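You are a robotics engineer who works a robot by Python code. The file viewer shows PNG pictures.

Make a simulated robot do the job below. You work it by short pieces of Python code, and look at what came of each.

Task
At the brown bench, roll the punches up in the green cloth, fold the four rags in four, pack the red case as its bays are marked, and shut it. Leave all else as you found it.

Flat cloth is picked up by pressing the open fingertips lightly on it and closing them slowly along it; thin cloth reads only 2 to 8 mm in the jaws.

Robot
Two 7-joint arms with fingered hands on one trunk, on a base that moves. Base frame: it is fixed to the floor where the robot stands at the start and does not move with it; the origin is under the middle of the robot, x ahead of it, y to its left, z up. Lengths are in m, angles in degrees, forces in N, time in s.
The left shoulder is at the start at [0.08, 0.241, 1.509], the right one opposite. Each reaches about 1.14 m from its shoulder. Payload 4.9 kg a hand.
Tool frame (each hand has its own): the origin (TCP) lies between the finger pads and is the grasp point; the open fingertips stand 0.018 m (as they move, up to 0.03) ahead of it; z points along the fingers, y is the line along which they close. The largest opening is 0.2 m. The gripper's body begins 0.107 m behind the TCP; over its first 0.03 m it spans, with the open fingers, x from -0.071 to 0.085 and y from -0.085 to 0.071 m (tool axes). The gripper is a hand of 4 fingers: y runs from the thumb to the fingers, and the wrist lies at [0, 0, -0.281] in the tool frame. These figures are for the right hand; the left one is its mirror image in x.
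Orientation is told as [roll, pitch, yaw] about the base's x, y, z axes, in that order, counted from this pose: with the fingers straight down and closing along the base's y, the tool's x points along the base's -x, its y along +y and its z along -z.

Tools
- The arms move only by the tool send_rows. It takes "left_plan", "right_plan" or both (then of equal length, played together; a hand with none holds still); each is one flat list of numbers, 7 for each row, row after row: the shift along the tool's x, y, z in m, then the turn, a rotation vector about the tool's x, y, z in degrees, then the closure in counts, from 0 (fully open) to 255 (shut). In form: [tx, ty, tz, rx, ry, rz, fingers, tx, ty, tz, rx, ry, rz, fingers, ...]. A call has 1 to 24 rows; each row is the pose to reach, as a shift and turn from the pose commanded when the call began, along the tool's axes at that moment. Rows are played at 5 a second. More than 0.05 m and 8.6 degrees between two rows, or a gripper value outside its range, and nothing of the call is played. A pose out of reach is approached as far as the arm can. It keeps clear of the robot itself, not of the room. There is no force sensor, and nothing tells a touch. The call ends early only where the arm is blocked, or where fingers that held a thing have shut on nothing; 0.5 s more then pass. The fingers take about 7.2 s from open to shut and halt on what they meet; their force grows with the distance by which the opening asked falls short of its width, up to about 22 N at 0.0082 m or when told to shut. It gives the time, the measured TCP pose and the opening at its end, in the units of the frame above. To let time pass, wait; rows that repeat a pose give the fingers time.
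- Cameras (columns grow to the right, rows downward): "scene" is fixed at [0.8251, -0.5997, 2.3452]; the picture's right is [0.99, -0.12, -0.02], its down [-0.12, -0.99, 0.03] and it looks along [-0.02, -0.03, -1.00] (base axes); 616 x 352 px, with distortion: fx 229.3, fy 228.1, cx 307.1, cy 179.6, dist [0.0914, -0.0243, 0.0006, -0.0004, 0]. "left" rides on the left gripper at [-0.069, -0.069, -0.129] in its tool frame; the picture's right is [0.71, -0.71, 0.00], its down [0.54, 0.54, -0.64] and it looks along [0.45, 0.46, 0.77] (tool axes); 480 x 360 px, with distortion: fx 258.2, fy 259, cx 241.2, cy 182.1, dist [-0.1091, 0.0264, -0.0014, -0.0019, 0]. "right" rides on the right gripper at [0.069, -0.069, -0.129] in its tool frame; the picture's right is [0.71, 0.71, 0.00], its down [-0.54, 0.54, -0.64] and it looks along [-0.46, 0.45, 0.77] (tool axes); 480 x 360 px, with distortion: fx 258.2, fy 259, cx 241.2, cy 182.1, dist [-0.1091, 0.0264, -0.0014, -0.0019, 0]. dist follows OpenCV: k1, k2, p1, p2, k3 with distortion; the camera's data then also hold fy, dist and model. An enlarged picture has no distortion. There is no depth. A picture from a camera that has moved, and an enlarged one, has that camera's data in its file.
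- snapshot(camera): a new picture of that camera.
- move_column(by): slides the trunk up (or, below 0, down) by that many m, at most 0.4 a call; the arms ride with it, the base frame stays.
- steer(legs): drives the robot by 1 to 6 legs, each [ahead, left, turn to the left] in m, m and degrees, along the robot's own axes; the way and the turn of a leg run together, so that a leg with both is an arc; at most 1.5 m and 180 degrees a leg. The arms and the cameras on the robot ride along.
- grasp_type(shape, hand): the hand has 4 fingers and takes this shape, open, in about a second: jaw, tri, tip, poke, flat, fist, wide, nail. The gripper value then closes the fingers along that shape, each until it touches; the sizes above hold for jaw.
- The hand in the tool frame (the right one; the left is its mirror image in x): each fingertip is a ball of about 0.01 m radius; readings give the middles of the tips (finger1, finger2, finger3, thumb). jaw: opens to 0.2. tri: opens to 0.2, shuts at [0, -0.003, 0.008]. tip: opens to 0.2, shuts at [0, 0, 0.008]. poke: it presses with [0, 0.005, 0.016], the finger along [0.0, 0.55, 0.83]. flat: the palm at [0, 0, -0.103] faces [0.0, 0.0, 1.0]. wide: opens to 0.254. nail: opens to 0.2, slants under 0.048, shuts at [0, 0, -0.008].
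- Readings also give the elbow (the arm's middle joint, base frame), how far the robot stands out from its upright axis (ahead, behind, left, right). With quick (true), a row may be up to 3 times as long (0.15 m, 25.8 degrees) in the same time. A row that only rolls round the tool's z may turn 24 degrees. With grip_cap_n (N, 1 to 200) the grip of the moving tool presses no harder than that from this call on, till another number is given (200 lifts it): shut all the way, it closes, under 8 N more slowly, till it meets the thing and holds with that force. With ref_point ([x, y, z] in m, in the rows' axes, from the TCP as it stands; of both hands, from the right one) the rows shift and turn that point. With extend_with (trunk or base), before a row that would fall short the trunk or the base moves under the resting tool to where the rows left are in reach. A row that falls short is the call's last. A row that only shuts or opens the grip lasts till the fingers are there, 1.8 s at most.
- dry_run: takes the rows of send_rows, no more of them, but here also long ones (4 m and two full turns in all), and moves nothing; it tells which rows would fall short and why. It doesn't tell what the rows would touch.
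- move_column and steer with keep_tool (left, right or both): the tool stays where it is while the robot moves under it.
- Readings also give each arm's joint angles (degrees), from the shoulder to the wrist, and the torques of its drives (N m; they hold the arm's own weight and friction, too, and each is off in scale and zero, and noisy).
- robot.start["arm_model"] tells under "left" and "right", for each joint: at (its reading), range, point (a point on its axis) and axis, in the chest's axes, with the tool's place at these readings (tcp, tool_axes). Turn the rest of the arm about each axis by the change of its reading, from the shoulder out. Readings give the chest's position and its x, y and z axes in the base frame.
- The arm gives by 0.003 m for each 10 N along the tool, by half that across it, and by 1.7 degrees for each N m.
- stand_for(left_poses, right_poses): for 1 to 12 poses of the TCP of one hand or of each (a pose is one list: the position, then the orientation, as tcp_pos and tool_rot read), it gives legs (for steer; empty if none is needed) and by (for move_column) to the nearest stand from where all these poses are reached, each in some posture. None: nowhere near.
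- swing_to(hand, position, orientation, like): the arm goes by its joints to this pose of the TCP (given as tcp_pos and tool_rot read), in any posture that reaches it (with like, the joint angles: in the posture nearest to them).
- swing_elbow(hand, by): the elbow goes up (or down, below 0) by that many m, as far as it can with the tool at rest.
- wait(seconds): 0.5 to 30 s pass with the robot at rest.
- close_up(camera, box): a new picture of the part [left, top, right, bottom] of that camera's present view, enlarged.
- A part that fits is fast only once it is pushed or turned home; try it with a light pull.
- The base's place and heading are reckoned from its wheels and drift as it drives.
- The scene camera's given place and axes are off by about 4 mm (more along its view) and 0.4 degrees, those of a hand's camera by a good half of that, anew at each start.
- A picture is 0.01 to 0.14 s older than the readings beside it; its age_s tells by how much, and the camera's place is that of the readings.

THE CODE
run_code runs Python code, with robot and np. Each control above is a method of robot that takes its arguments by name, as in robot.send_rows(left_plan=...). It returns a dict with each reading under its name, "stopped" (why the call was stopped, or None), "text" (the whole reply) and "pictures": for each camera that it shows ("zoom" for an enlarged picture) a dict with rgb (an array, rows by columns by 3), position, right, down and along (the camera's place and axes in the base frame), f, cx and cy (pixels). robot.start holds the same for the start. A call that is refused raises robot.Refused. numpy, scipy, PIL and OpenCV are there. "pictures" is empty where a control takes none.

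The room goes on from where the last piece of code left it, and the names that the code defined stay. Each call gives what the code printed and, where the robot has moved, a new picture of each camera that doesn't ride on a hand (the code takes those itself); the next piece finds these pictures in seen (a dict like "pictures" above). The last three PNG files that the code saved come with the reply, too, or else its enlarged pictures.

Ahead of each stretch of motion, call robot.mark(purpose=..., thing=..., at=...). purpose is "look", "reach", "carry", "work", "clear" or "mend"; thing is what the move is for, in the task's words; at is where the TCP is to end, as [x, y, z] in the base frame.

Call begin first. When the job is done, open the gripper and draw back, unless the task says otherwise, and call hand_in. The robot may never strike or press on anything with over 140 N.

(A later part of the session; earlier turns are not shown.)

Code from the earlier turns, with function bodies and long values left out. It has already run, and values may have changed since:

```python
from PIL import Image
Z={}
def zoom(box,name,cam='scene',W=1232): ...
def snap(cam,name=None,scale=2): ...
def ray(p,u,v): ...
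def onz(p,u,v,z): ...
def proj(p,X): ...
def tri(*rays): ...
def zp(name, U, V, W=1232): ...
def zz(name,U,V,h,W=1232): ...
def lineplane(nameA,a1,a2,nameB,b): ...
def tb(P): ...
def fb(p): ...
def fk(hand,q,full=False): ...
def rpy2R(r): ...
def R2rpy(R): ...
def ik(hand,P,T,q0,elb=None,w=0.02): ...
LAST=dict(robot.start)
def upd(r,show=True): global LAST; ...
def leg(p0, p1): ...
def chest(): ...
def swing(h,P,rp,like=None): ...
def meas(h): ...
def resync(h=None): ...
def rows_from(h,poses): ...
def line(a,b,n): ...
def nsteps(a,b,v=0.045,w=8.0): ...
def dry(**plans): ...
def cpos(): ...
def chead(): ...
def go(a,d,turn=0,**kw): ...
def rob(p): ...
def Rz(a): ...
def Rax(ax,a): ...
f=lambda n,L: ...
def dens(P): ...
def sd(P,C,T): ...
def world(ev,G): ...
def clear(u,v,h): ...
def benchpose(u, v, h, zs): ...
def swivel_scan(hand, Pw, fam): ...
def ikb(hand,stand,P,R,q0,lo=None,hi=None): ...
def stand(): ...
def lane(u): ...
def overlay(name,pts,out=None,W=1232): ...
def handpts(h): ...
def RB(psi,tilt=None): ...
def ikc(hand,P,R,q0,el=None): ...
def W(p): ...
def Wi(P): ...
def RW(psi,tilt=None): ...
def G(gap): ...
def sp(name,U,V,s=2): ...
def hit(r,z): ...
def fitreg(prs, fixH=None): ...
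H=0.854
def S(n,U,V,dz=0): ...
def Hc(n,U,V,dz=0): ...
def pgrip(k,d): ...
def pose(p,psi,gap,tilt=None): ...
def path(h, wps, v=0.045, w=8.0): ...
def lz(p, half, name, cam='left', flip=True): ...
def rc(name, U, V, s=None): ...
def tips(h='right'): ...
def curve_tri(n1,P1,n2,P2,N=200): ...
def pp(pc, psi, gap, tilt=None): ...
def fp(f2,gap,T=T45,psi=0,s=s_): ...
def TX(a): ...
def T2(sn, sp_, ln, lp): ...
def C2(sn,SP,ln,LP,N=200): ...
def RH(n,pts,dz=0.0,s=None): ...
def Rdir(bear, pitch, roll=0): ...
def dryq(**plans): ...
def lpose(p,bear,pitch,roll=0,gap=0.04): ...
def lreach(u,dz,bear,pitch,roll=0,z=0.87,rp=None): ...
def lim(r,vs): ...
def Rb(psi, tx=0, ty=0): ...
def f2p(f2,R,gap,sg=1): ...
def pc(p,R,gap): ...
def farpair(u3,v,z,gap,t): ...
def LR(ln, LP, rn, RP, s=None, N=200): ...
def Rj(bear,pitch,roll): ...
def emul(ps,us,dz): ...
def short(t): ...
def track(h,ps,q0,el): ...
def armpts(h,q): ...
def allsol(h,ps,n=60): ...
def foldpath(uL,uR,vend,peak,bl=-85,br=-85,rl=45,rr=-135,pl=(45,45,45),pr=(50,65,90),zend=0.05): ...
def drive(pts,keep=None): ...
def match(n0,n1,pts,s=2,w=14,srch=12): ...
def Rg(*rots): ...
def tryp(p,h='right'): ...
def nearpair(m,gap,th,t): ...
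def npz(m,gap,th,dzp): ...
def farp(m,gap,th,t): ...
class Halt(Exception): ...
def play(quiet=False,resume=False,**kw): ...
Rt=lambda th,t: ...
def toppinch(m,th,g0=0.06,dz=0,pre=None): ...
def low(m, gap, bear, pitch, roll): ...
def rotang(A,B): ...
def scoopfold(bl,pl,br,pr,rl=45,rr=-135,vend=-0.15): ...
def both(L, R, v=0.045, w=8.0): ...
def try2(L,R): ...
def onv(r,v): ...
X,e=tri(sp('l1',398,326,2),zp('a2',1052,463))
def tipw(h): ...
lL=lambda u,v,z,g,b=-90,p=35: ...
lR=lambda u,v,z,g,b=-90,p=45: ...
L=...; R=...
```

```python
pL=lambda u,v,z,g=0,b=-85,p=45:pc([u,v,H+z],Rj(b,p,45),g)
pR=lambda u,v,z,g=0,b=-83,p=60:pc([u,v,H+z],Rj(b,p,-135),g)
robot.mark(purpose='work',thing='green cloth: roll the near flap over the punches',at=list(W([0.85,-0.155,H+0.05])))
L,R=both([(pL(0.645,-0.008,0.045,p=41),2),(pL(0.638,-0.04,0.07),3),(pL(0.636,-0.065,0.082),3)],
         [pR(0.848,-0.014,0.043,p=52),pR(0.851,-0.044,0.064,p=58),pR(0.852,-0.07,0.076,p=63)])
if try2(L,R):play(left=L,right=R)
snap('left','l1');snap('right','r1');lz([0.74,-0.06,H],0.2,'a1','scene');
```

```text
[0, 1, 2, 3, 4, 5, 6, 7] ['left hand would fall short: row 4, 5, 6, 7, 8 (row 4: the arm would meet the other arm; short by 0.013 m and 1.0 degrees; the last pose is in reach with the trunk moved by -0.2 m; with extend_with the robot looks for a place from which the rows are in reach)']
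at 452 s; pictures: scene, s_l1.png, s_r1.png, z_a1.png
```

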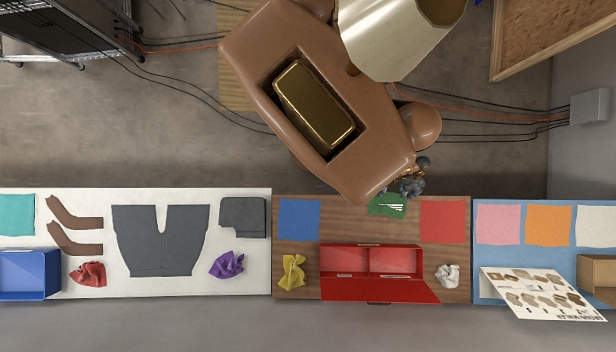

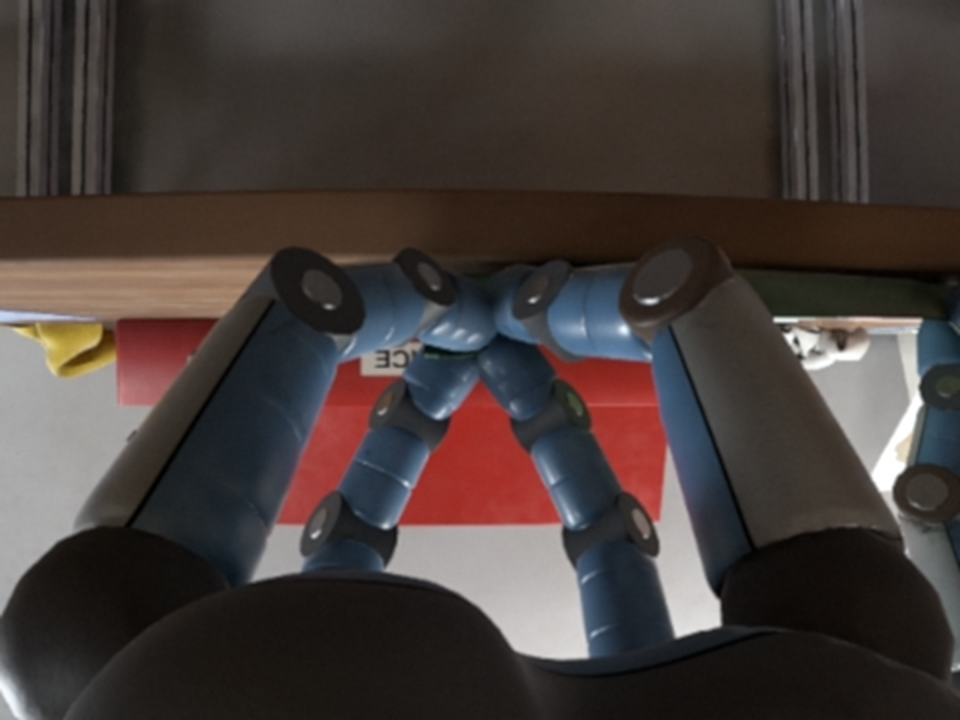

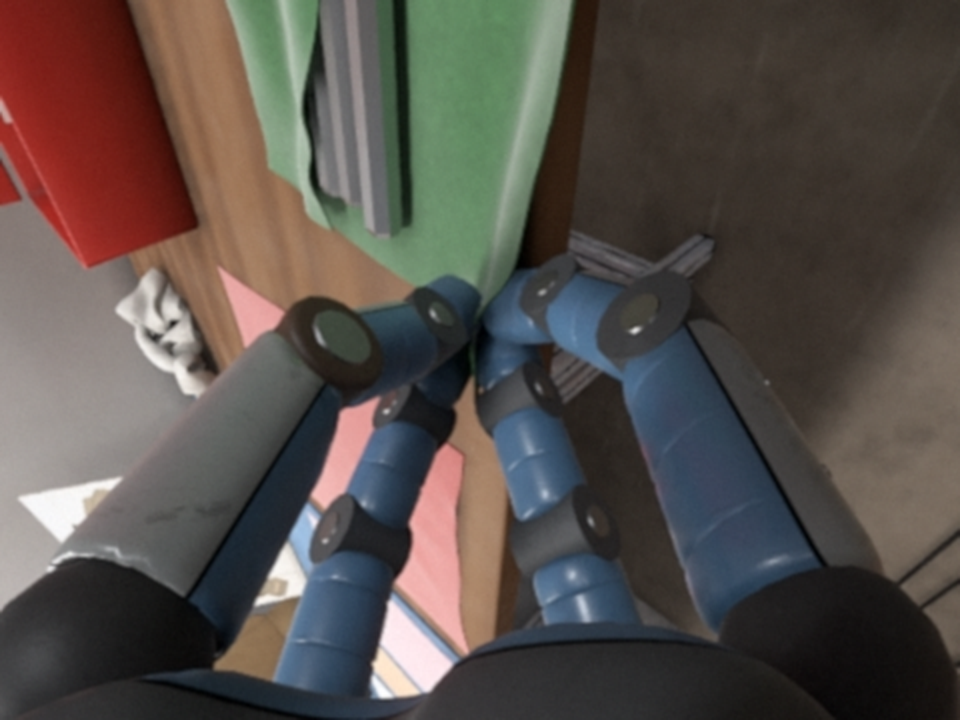

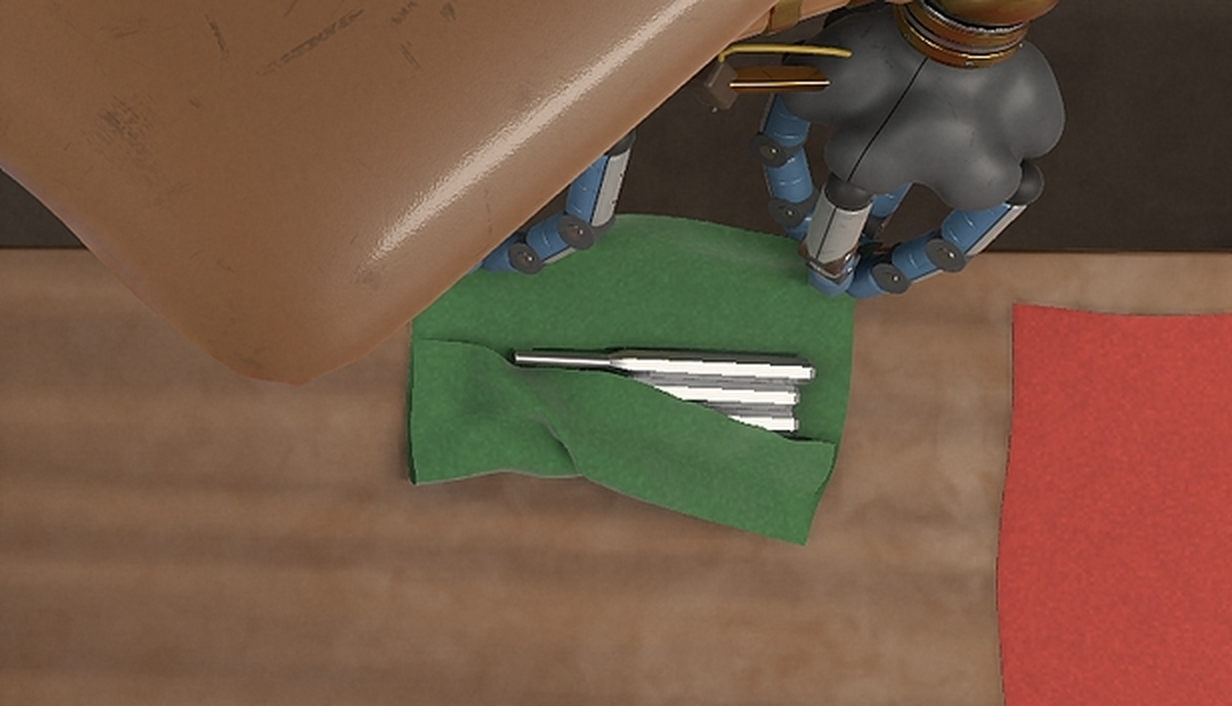

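```python
def rest(bl,pl,br,pr):
    return both([(pL(0.645,-0.008,0.045,0,bl,pl[0]),2),(pL(0.638,-0.04,0.07,0,bl,pl[1]),3),(pL(0.636,-0.085,0.097,0,bl,pl[1]),4),(pL(0.636,-0.13,0.08,0,bl,pl[2]),3),(pL(0.636,-0.16,0.055,0,bl,pl[2]),3),(pL(0.636,-0.18,0.075,0.04,bl,pl[2]),3)],
         [pR(0.848,-0.014,0.043,0,br,pr[0]),pR(0.851,-0.044,0.064,0,br,pr[1]),pR(0.852,-0.09,0.092,0,br,pr[2]),pR(0.852,-0.135,0.075,0,br,pr[3]),pR(0.852,-0.165,0.045,0,br,90),pR(0.852,-0.185,0.075,0.04,br,90)])
for bl,pl in((-88,(35,35,45)),(-85,(32,30,42)),(-80,(35,35,45))):
  for br,pr in((-85,(60,75,85,90)),(-80,(55,65,75,85)),(-88,(50,60,70,80))):
    L,R=rest(bl,pl,br,pr);print(bl,pl,br,pr,len(L),short(dryq(left=L[-24:],right=R[-24:])))
```

```text
-88 (35, 35, 45) -85 (60, 75, 85, 90) 18 ['every row is in reach']
-88 (35, 35, 45) -80 (55, 65, 75, 85) 18 ['every row is in reach']
-88 (35, 35, 45) -88 (50, 60, 70, 80) 18 ['left hand would fall short: row 12, 13 (row 12: the arm would meet the other arm; short by 0.013 m and 3.0 degrees; the last pose is in reach with the']
-85 (32, 30, 42) -85 (60, 75, 85, 90) 18 ['every row is in reach']
-85 (32, 30, 42) -80 (55, 65, 75, 85) 18 ['every row is in reach']
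-85 (32, 30, 42) -88 (50, 60, 70, 80) 18 ['every row is in reach']
-80 (35, 35, 45) -85 (60, 75, 85, 90) 18 ['every row is in reach']
-80 (35, 35, 45) -80 (55, 65, 75, 85) 18 ['every row is in reach']
-80 (35, 35, 45) -88 (50, 60, 70, 80) 18 ['left hand would fall short: row 11, 12, 13, 14, 15, 16, 17, 18 (row 11: the arm would meet the other arm; short by 0.015 m and 3.0 degrees; the last p']
at 452 s; pictures: scene
```

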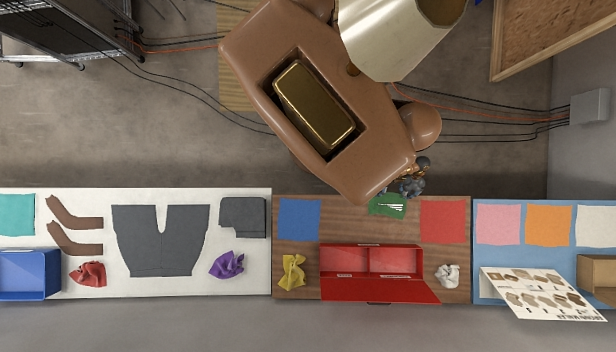

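```python
L,R=both([(pL(0.645,-0.008,0.045,0,-88,35),2),(pL(0.638,-0.04,0.07,0,-88,35),3),(pL(0.636,-0.065,0.083,0,-88,35),3)],
         [pR(0.848,-0.014,0.043,0,-85,58),pR(0.851,-0.044,0.064,0,-85,72),pR(0.852,-0.07,0.077,0,-85,80)])
if try2(L,R):play(left=L,right=R,grip_cap_n=14)
snap('left','l1');snap('right','r1');lz([0.74,-0.06,H],0.2,'a1','scene');
```

```text
left t 453.9 tcp [ 0.6364 -0.0582  0.9411] err [ 0.7  0.2 -0.5] gap 0.0201 q [-48.0, 48.8, -92.4, 74.7, 53.4, -23.2, -49.4]
right t 453.9 tcp [ 0.85   -0.0697  0.9391] err [-2.  -0.9  0.2] gap 0.0 q [-12.5, -35.1, 76.4, 118.6, 25.7, -103.1, -60.4]
at 454 s; pictures: scene, s_l1.png, s_r1.png, z_a1.png
```

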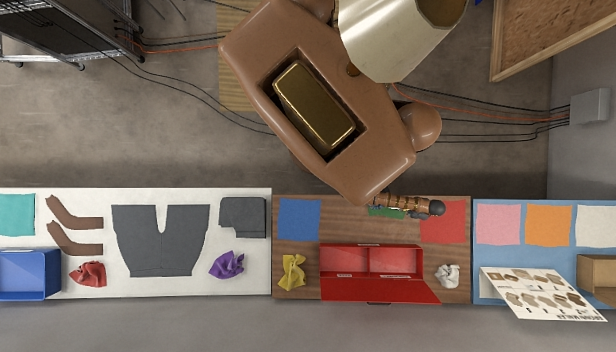

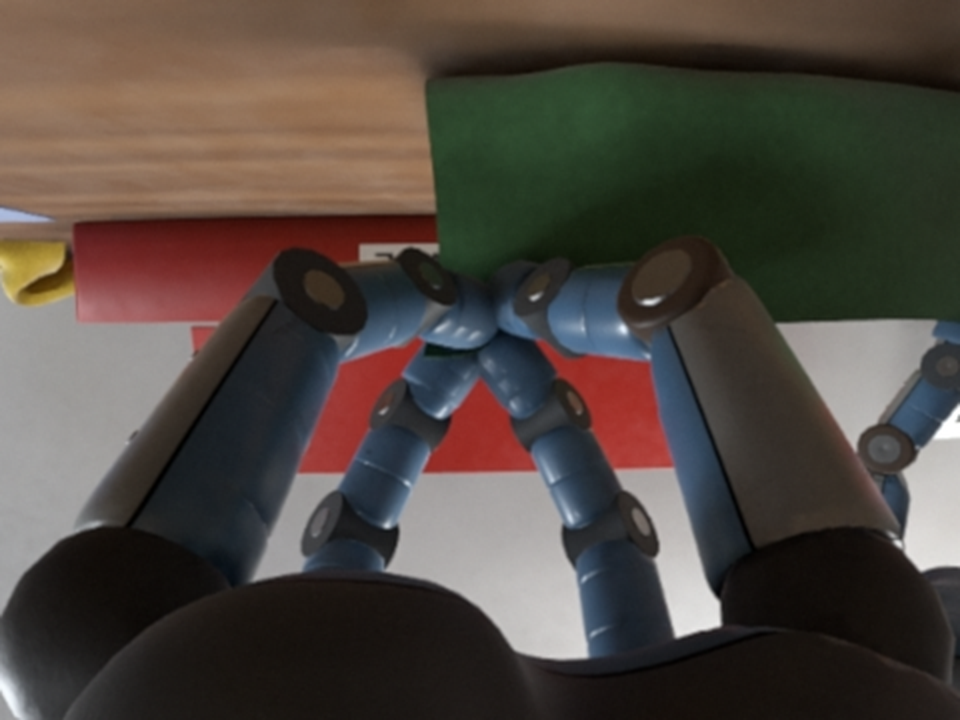

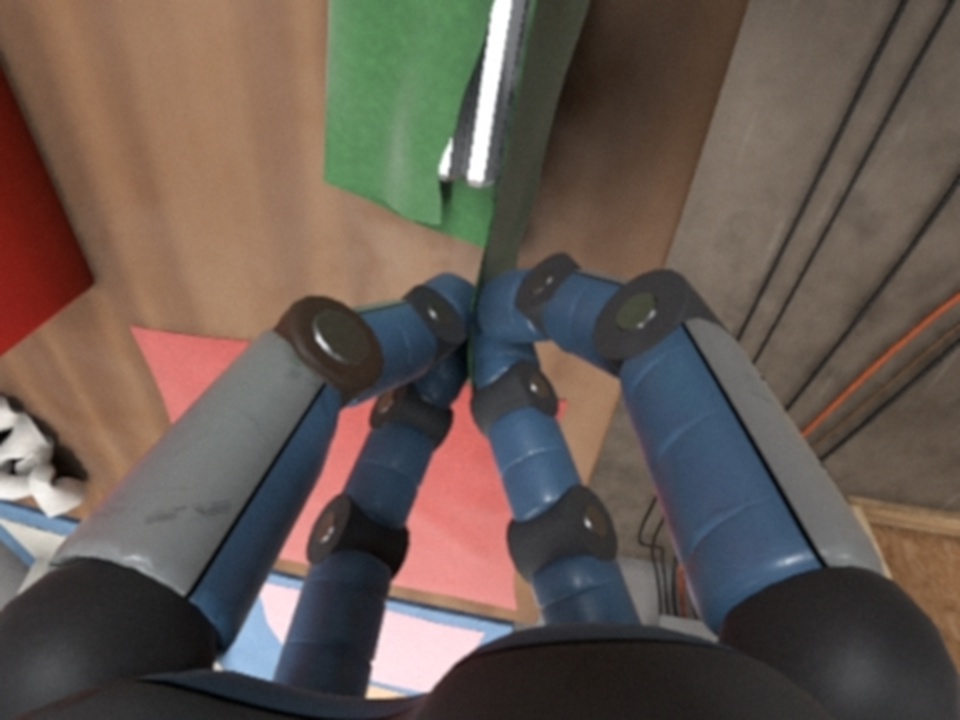

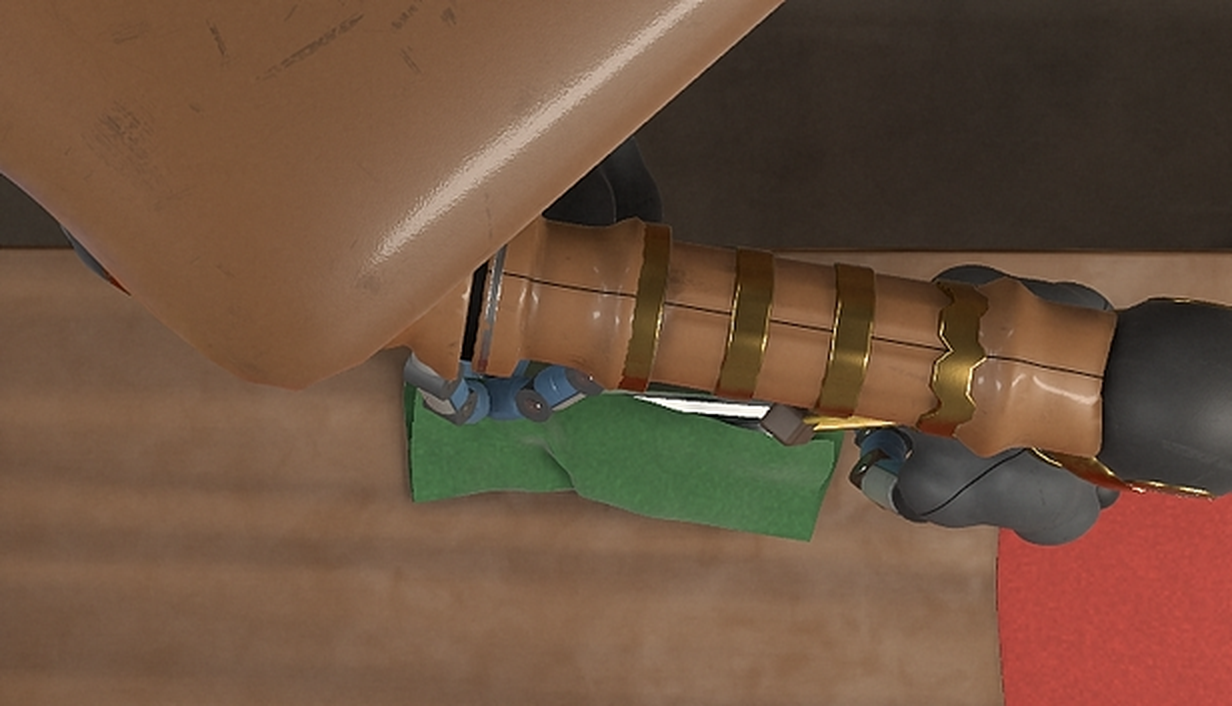

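```python
L,R=both([(pL(0.636,-0.083,0.099,0,-88,35),5)],[pR(0.852,-0.095,0.097,0,-85,85)])
if try2(L,R):play(left=L,right=R)
snap('left','l1');snap('right','r1');lz([0.74,-0.1,H],0.2,'a1','scene');
```

```text
left t 455.5 tcp [ 0.6363 -0.0769  0.9581] err [ 0.5 -0.5  0.5] gap 0.0201 q [-50.5, 49.9, -90.4, 74.0, 53.0, -24.4, -47.9]
right t 455.5 tcp [ 0.8501 -0.0956  0.9595] err [-1.9 -1.1  0.5] gap 0.0 q [-17.5, -39.2, 84.0, 115.3, 36.0, -104.2, -61.0]
at 455 s; pictures: scene, s_l1.png, s_r1.png, z_a1.png
```

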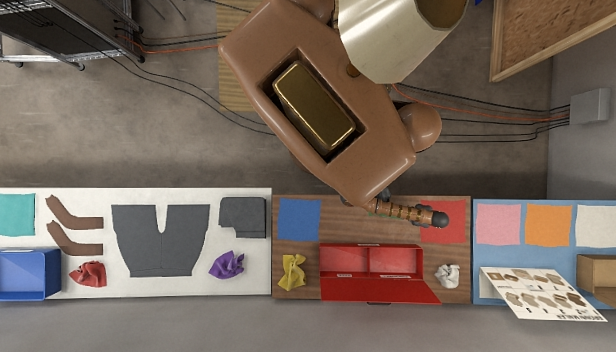

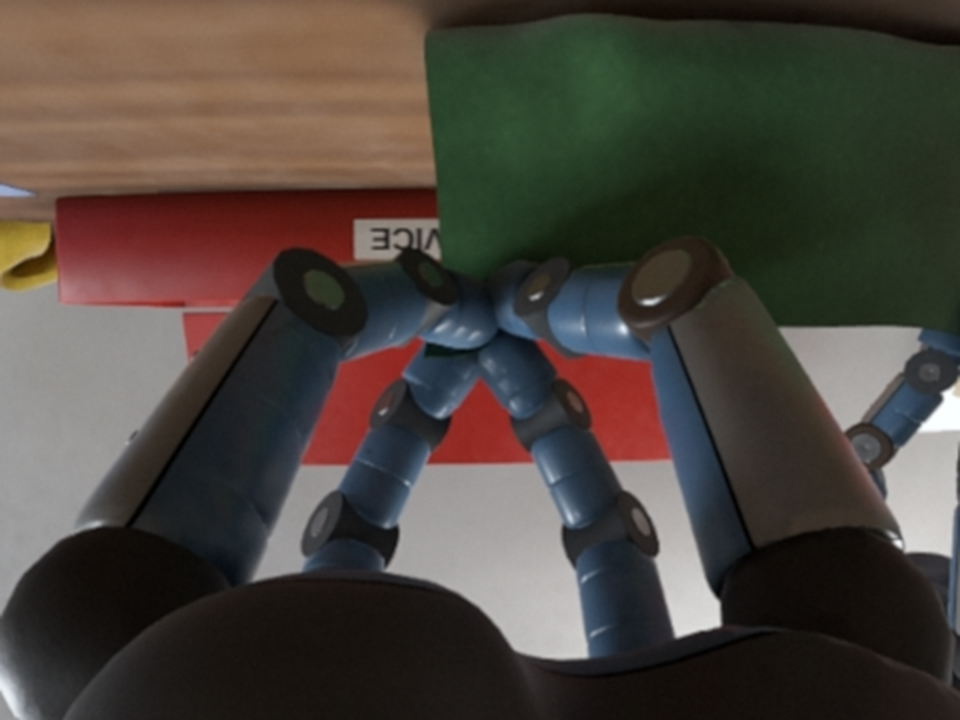

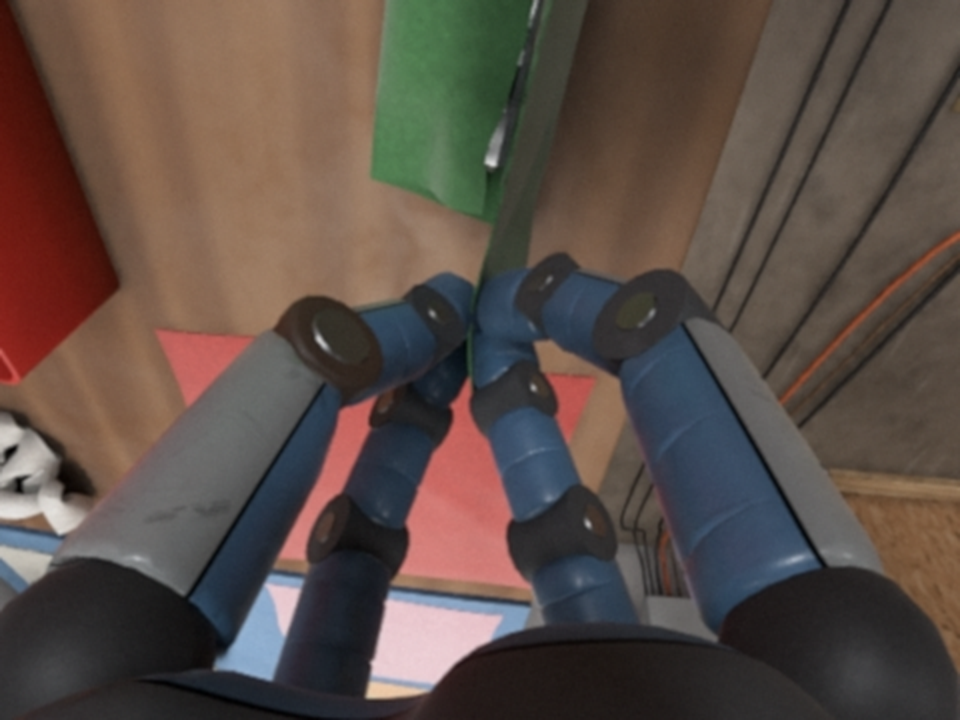

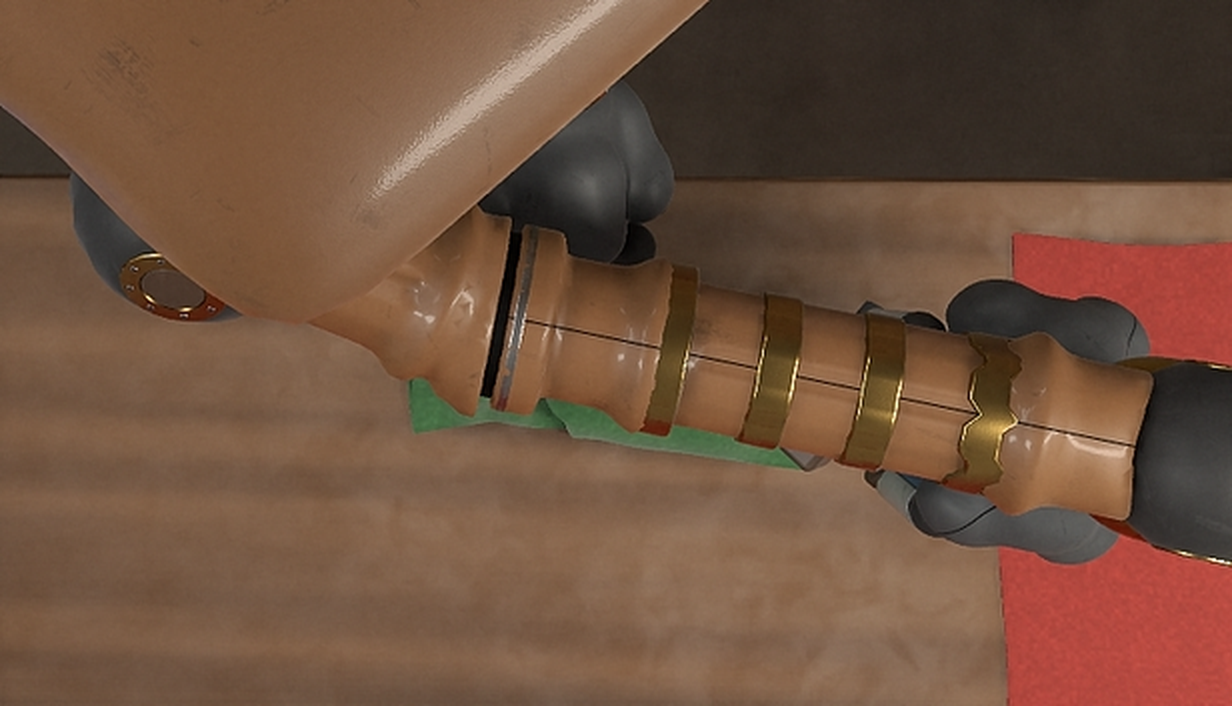

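```python
L,R=both([(pL(0.636,-0.122,0.093,0,-88,38),3),(pL(0.636,-0.150,0.076,0,-88,43),3),(pL(0.636,-0.168,0.053,0,-88,47),3)],
         [pR(0.852,-0.135,0.090,0,-85,90),pR(0.852,-0.162,0.070,0,-86,95),pR(0.852,-0.180,0.038,0,-87,100)])
if try2(L,R):play(left=L,right=R)
snap('left','l1');snap('right','r1');lz([0.74,-0.12,H],0.2,'a1','scene');
```

```text
left t 457.7 tcp [ 0.6359 -0.1643  0.9123] err [-0.2 -1.8 -0.6] gap 0.0201 q [-74.9, 57.5, -85.0, 44.6, 73.7, -27.9, -60.1]
right t 457.7 tcp [ 0.8502 -0.1831  0.9007] err [-2.1 -1.5  0.8] gap 0.0 q [-28.3, -45.4, 94.6, 87.5, 54.2, -96.0, -72.3]
at 458 s; pictures: scene, s_l1.png, s_r1.png, z_a1.png
```

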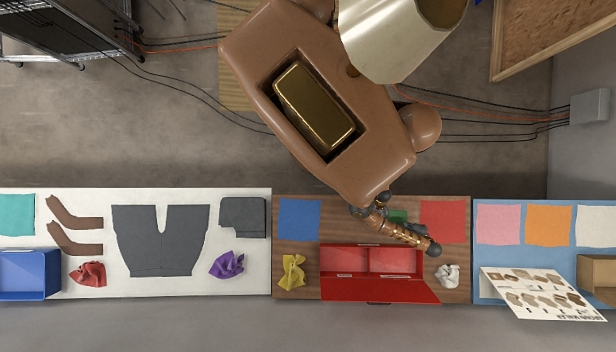

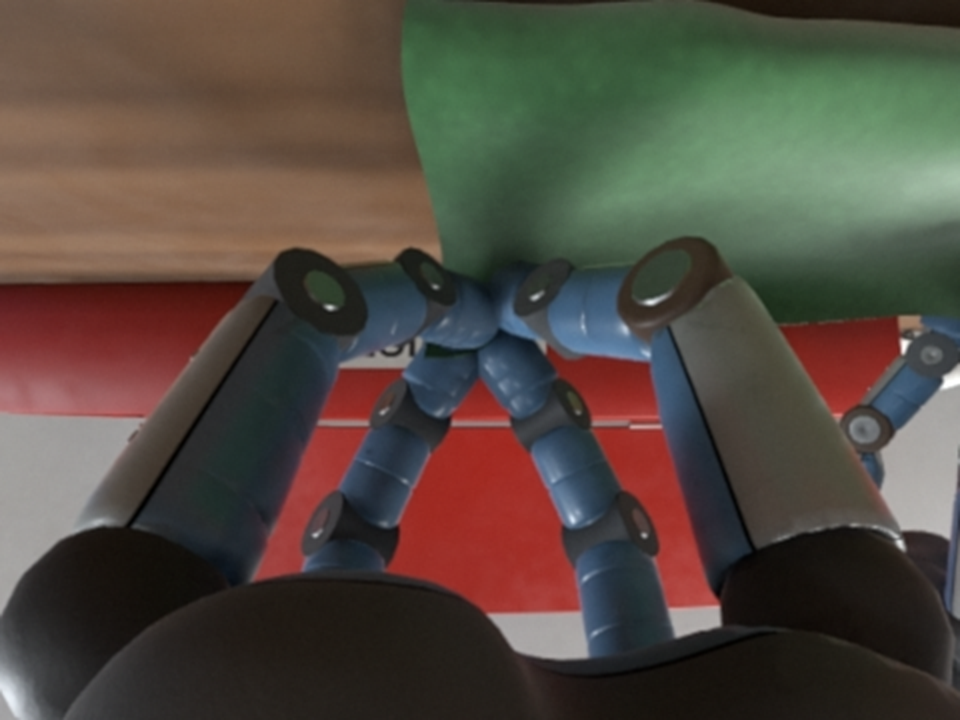

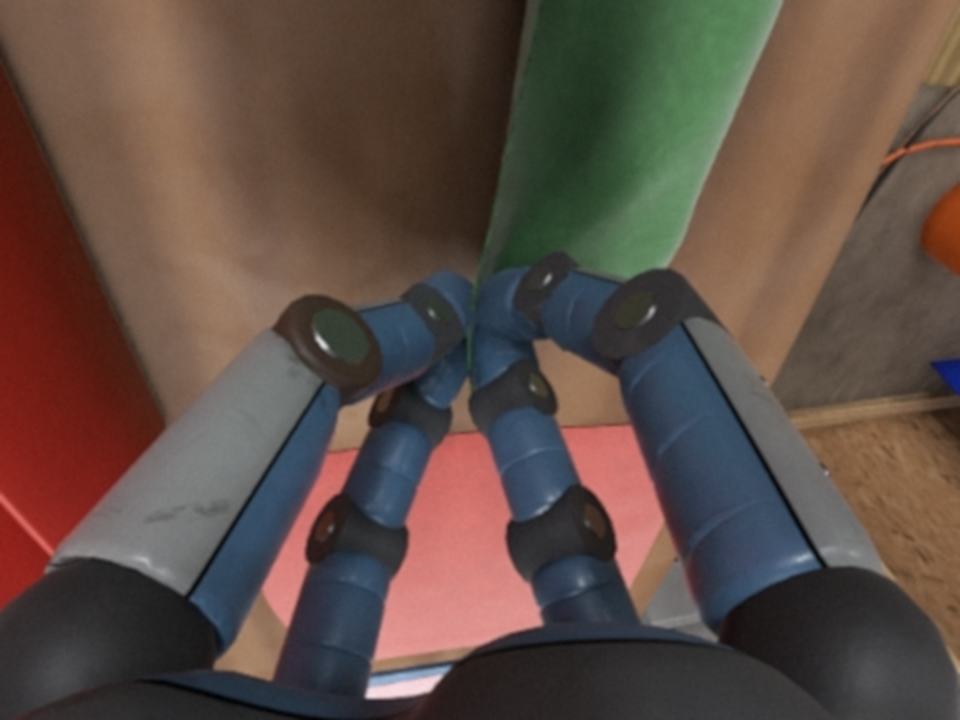

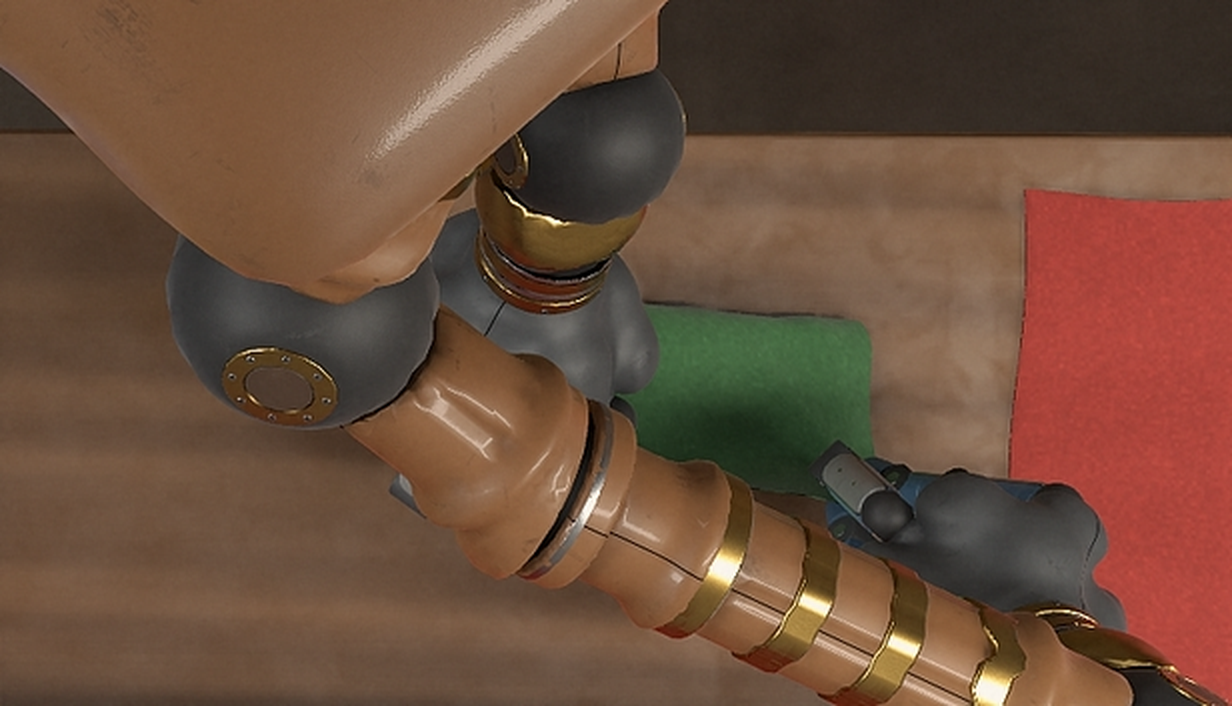

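```python
robot.mark(purpose='clear',thing='green cloth: let go of the near flap',at=list(W([0.80,-0.15,H+0.12])))
L,R=both([(lL(0.636,-0.167,0.048,0.012,-88,47),3),(lL(0.636,-0.172,0.048,0.036,-88,47),4),(lL(0.636,-0.172,0.085,0.05,-88,42),3),(pL(0.62,-0.02,0.16,0.07,-80,38),5),(pL(0.60,0.16,0.19,0.08,-70,55),5)],
         [lR(0.852,-0.176,0.034,0.012,-87,100),lR(0.852,-0.180,0.032,0.036,-87,100),lR(0.85,-0.180,0.075,0.05,-87,98),pR(0.83,-0.17,0.11,0.08,-88,95),pR(0.80,-0.14,0.12,0.11,-90,90)])
if try2(L,R):play(left=L,right=R,resume=True)
lz([0.74,-0.13,H],0.18,'a2','left');snap('right','r1');lz([0.74,-0.12,H],0.2,'a1','scene');
```

```text
left t 462.4 tcp [0.5972 0.1642 1.0507] err [-1.2  0.   0.1] gap 0.0798 q [-21.3, 50.5, -99.3, 119.9, 34.3, -71.1, -15.7]
right t 462.4 tcp [ 0.8004 -0.1409  0.9817] err [ 0.3 -0.9 -0.3] gap 0.1092 q [-14.1, -46.2, 86.7, 112.5, 47.9, -102.7, -60.1]
at 462 s; pictures: scene, z_a2.png, s_r1.png, z_a1.png
```

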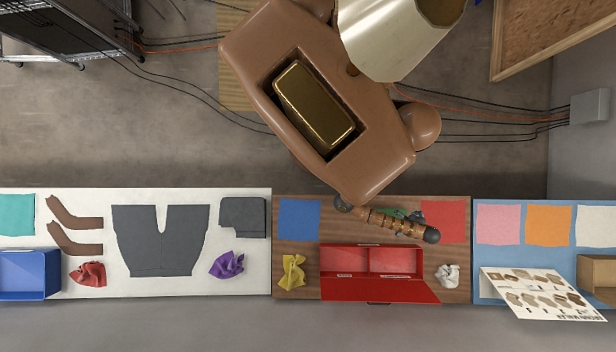

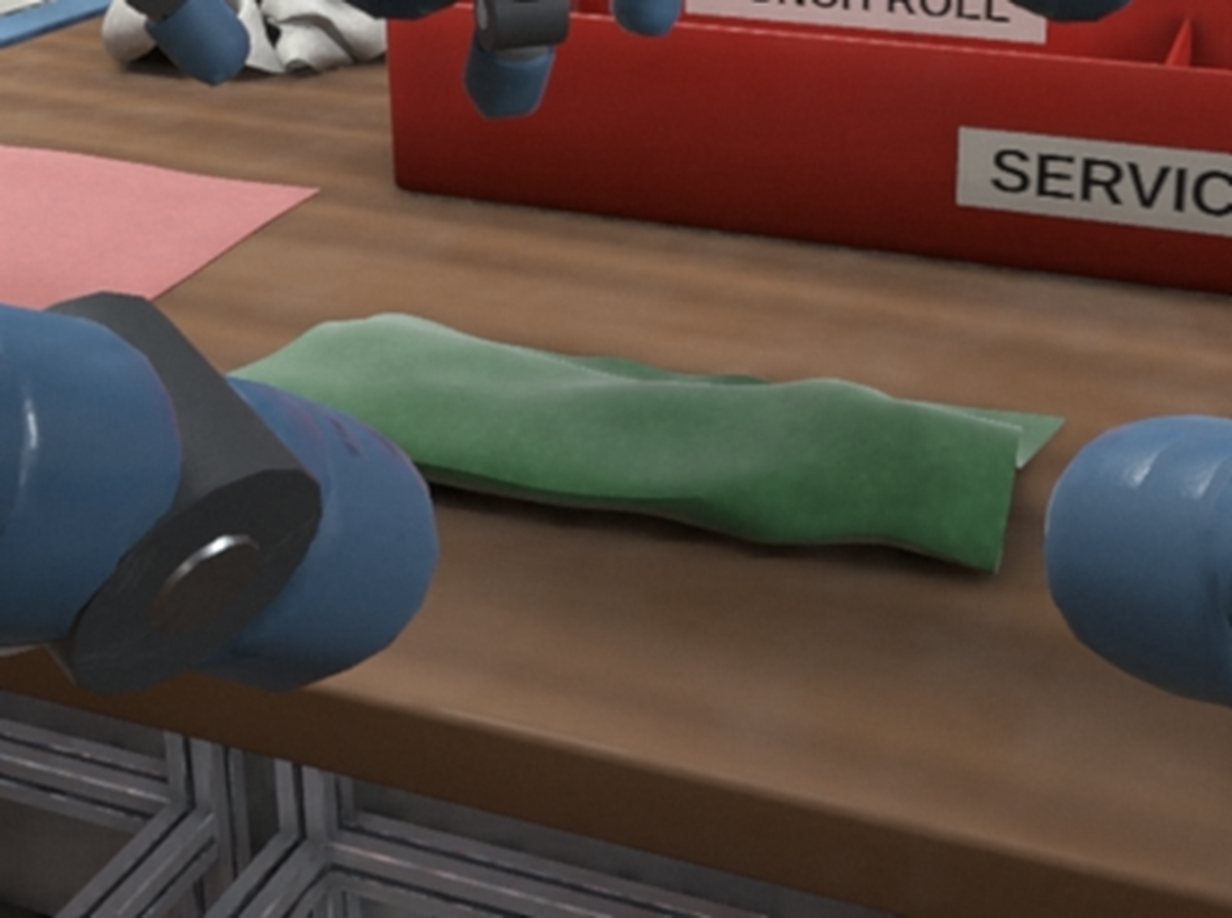

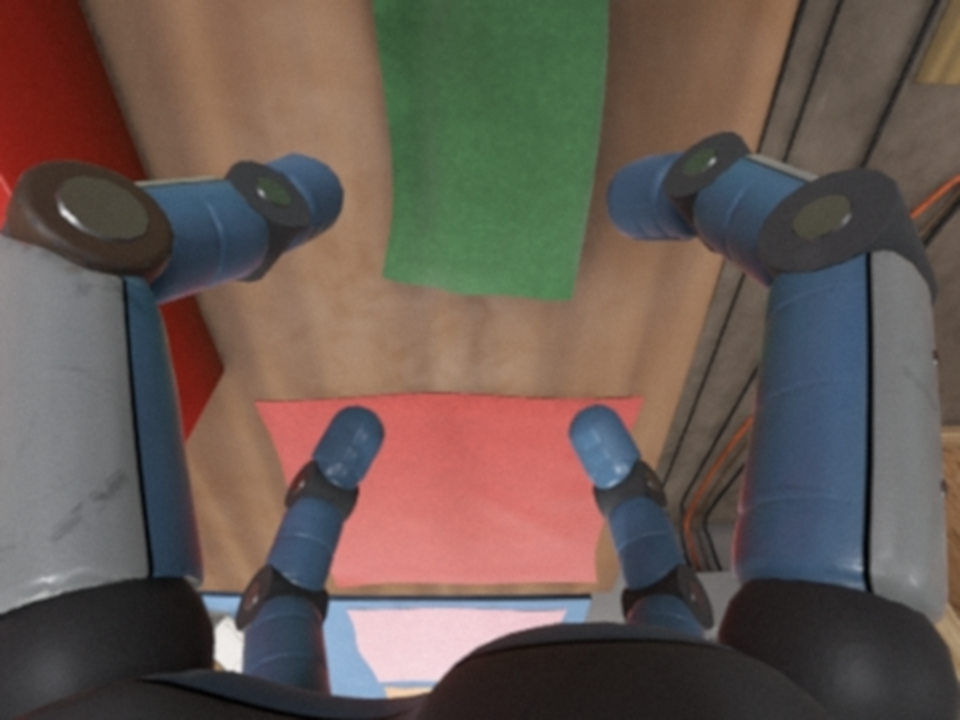

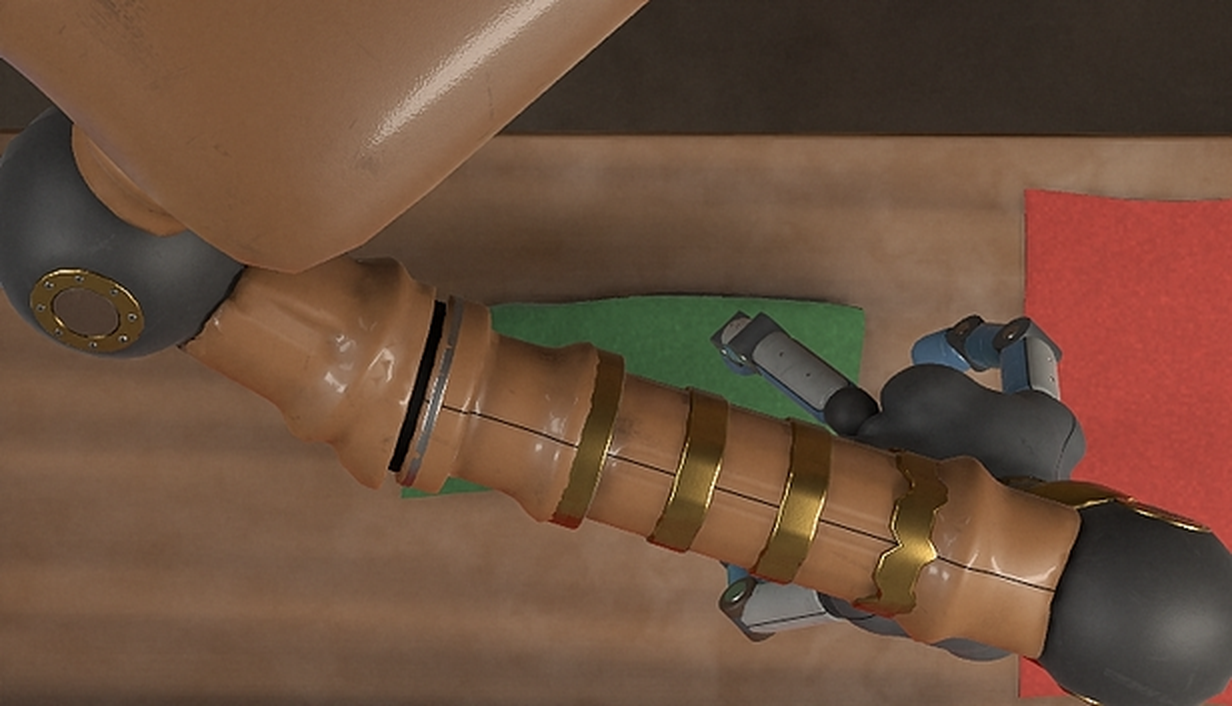

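```python
RH('r1',[(570,298,0.012),(590,200,0.012),(603,110,0.012),(608,10,0.012),(385,277,0.003),(394,200,0.003),(385,100,0.003),(376,5,0.003),(440,150,0.02),(445,10,0.02)],s=2)
LR('a2',[(230,375),(315,325),(390,314),(480,340),(570,357),(640,378),(740,385),(830,379),(900,400),(1018,425)],'r1',[(460,280),(460,200),(460,100),(460,10)],s=2)
z=robot.close_up(camera='right',box=[150,0,350,170])['pictures']['zoom'];Z['r2']=z
im=z['rgb'].astype(float);g=im[...,1];Image.fromarray(np.clip((im-40)*2.2,0,255).astype(np.uint8)).resize((1232,int(1232*z['rgb'].shape[0]/z['rgb'].shape[1])),Image.LANCZOS).save('z_r2.png')
print(Wi(zz('a2',998,572,H+0.004)),Wi(zz('a2',1063,417,H+0.003)),Wi(zz('a2',770,545,H+0.003)))
```

```text
(570, 298, 0.012) [ 0.8577 -0.0913]
(590, 200, 0.012) [ 0.8005 -0.087 ]
(603, 110, 0.012) [ 0.7581 -0.086 ]
(608, 10, 0.012) [ 0.7188 -0.0887]
(385, 277, 0.003) [ 0.8491 -0.1952]
(394, 200, 0.003) [ 0.804  -0.1852]
(385, 100, 0.003) [ 0.7558 -0.1844]
(376, 5, 0.003) [ 0.7178 -0.1841]
(440, 150, 0.02) [ 0.7737 -0.1591]
(445, 10, 0.02) [ 0.7188 -0.1543]
(460, 280) [ 0.8449 -0.1525  0.0135] 0.0002 [347. 320.]
(460, 200) [ 0.7991 -0.1511  0.0151] 0.0003 [471. 337.]
(460, 100) [ 0.754  -0.1498  0.013 ] 0.0001 [599. 366.]
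(460, 10) [ 0.7192 -0.1488  0.0135] 0.0001 [704. 382.]
[ 0.6173 -0.0902  0.858 ] [ 0.6169 -0.1841  0.857 ] [ 0.6763 -0.0845  0.857 ]
at 462 s; pictures: z_r2.png
```

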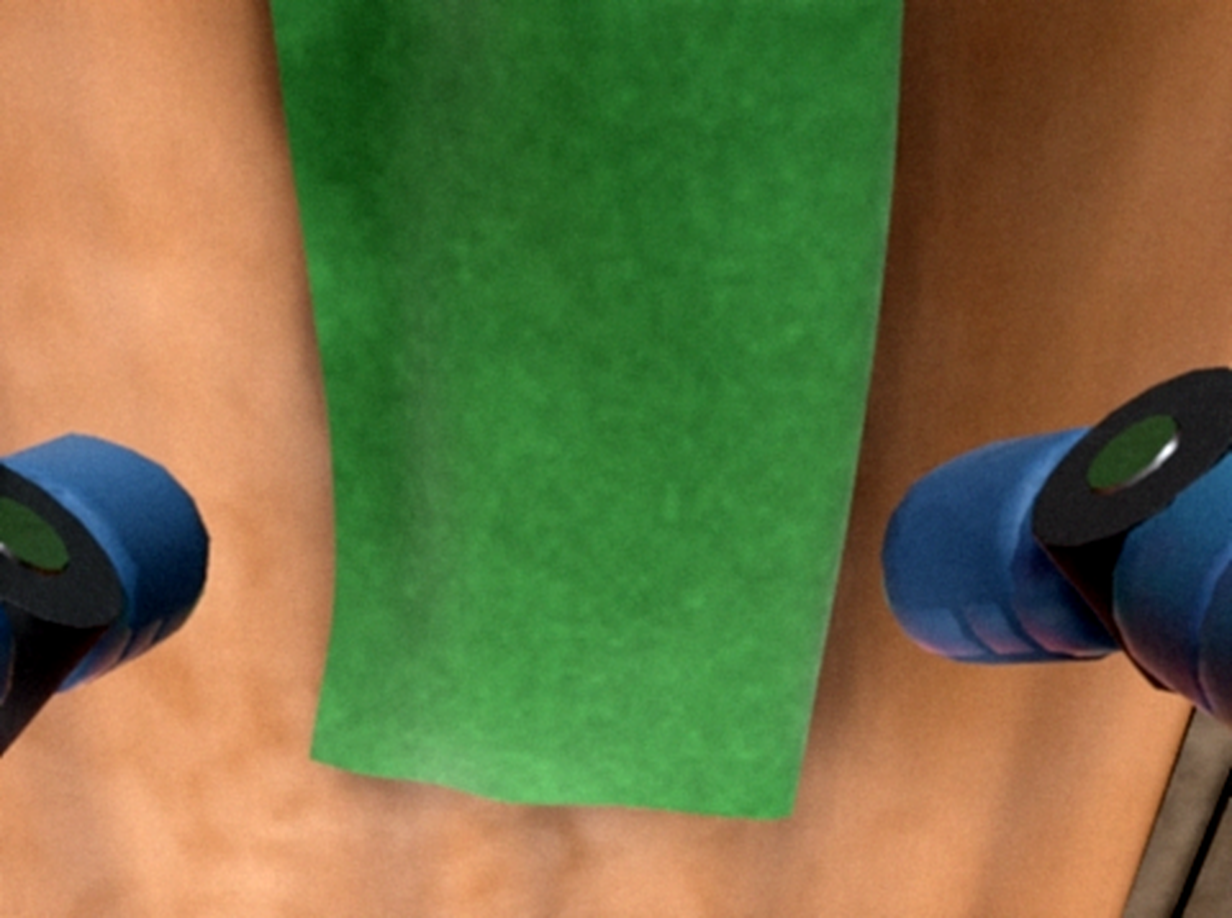

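```python
robot.mark(purpose='reach',thing='punch roll',at=list(W([0.755,-0.125,0.873])))
p=path('right',[(farp([0.756,-0.166,H+0.05],0.115,0,0),4),(farp([0.755,-0.165,0.8655],0.115,0,0),4),(farp([0.755,-0.160,0.8645],0.085,0,0),6),(farp([0.755,-0.157,0.8635],0.062,0,0),6)])
if tryp(p):play(right=p,resume=True,grip_cap_n=10)
print(tipw('right'));lz([0.74,-0.13,H],0.18,'a2','left');snap('right','r1');
```

```text
right t 468.1 tcp [ 0.755  -0.128   0.8755] err [0.  0.4 4. ] gap 0.072 q [-3.4, -42.7, 74.1, 106.9, 41.2, -91.7, -66.4]
[[ 0.7284 -0.0925  0.0146]
 [ 0.7823 -0.0975  0.0154]
 [ 0.7783 -0.1567  0.0168]
 [ 0.7236 -0.1589  0.0144]]
at 468 s; pictures: scene, z_a2.png, s_r1.png
```

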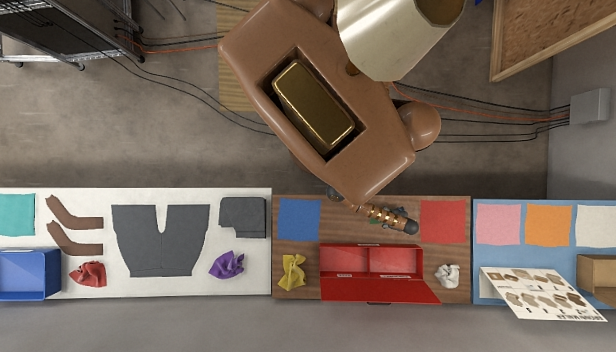

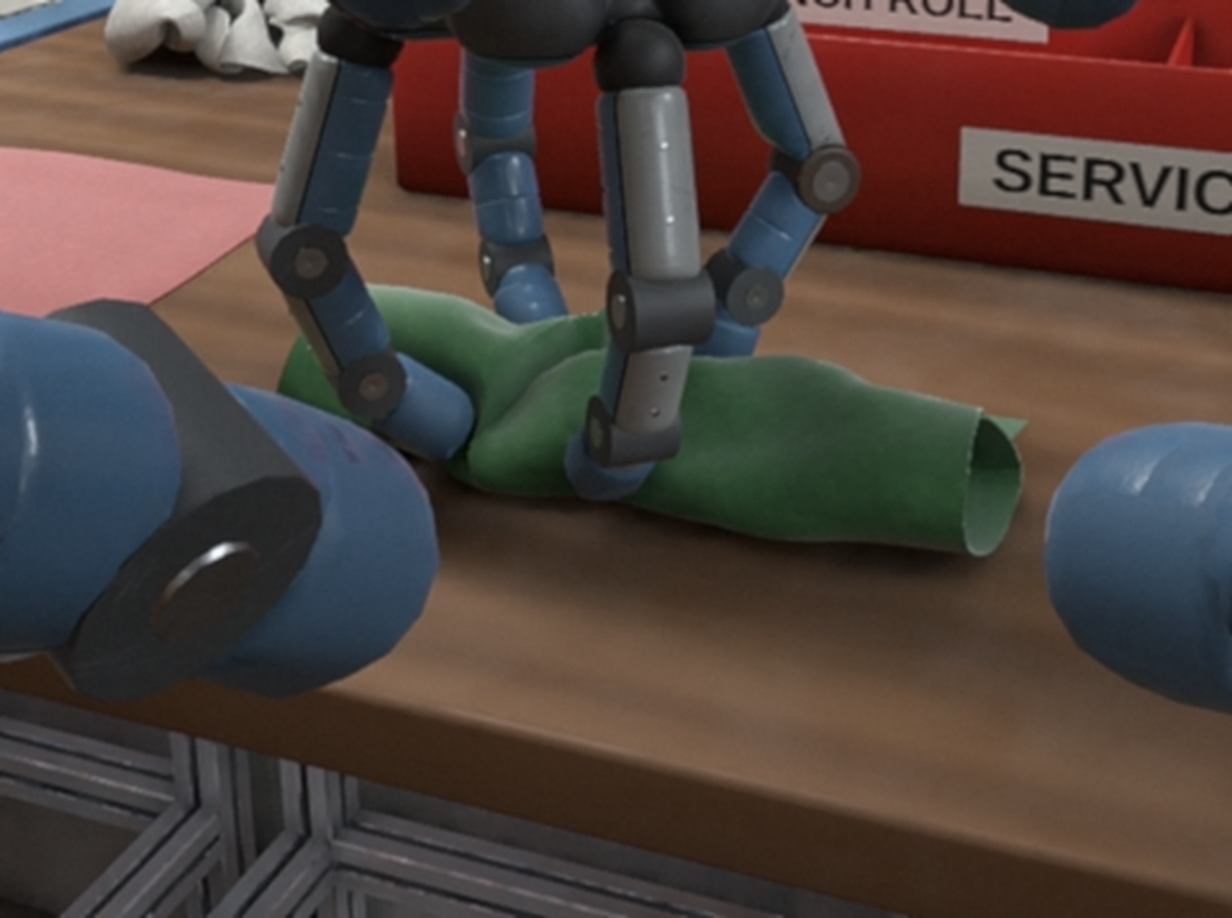

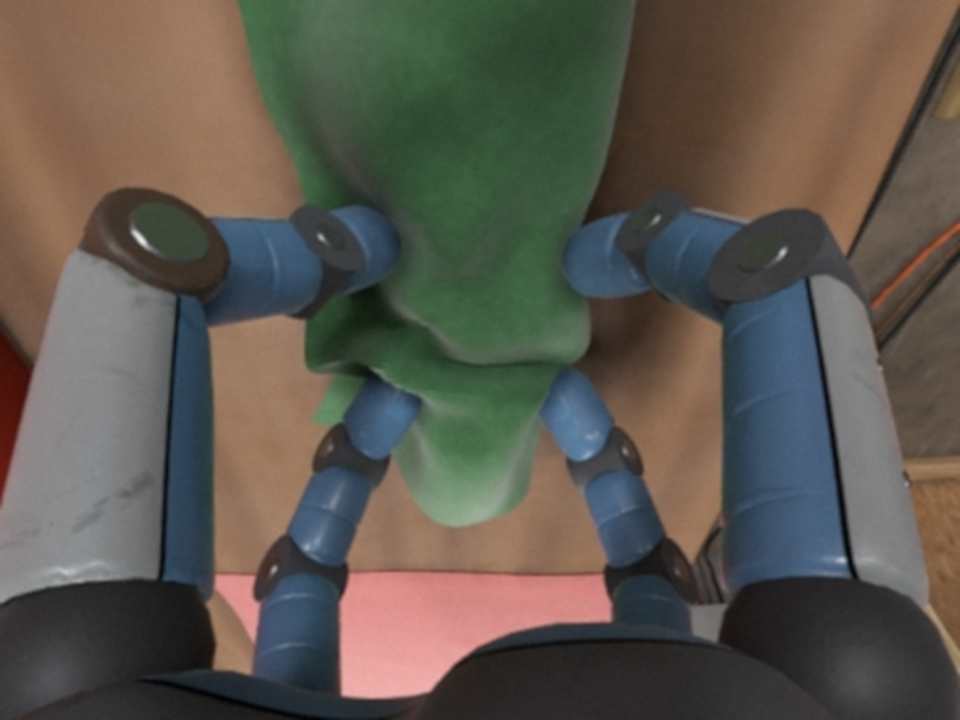

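```python
robot.mark(purpose='work',thing='punch roll: tuck the tail under',at=list(W([0.755,-0.12,0.905])))
p=path('right',[(pc([0.755,-0.128,0.866],Rb(-45),0.045),3),(pc([0.755,-0.124,0.896],Rb(-45),0.045),5)])
if tryp(p):play(right=p,grip_cap_n=14)
print(tipw('right'));lz([0.74,-0.13,H+0.02],0.18,'a2','left');snap('right','r1');
```

```text
STOPPED: stopped in row 8 (right hand): the held thing left the tool; the commanded pose is now the measured one
stopped in row 8 (right hand): the held thing left the tool; the commanded pose is now the measured one
Traceback (most recent call last):
  File "code190", line 3, in <module>
    if tryp(p):play(right=p,grip_cap_n=14)
               ~~~~^^^^^^^^^^^^^^^^^^^^^^^
  File "code155", line 15, in play
    raise Halt(r['stopped'])
Halt: stopped in row 8 (right hand): the held thing left the tool; the commanded pose is now the measured one
at 471 s; pictures: scene
```

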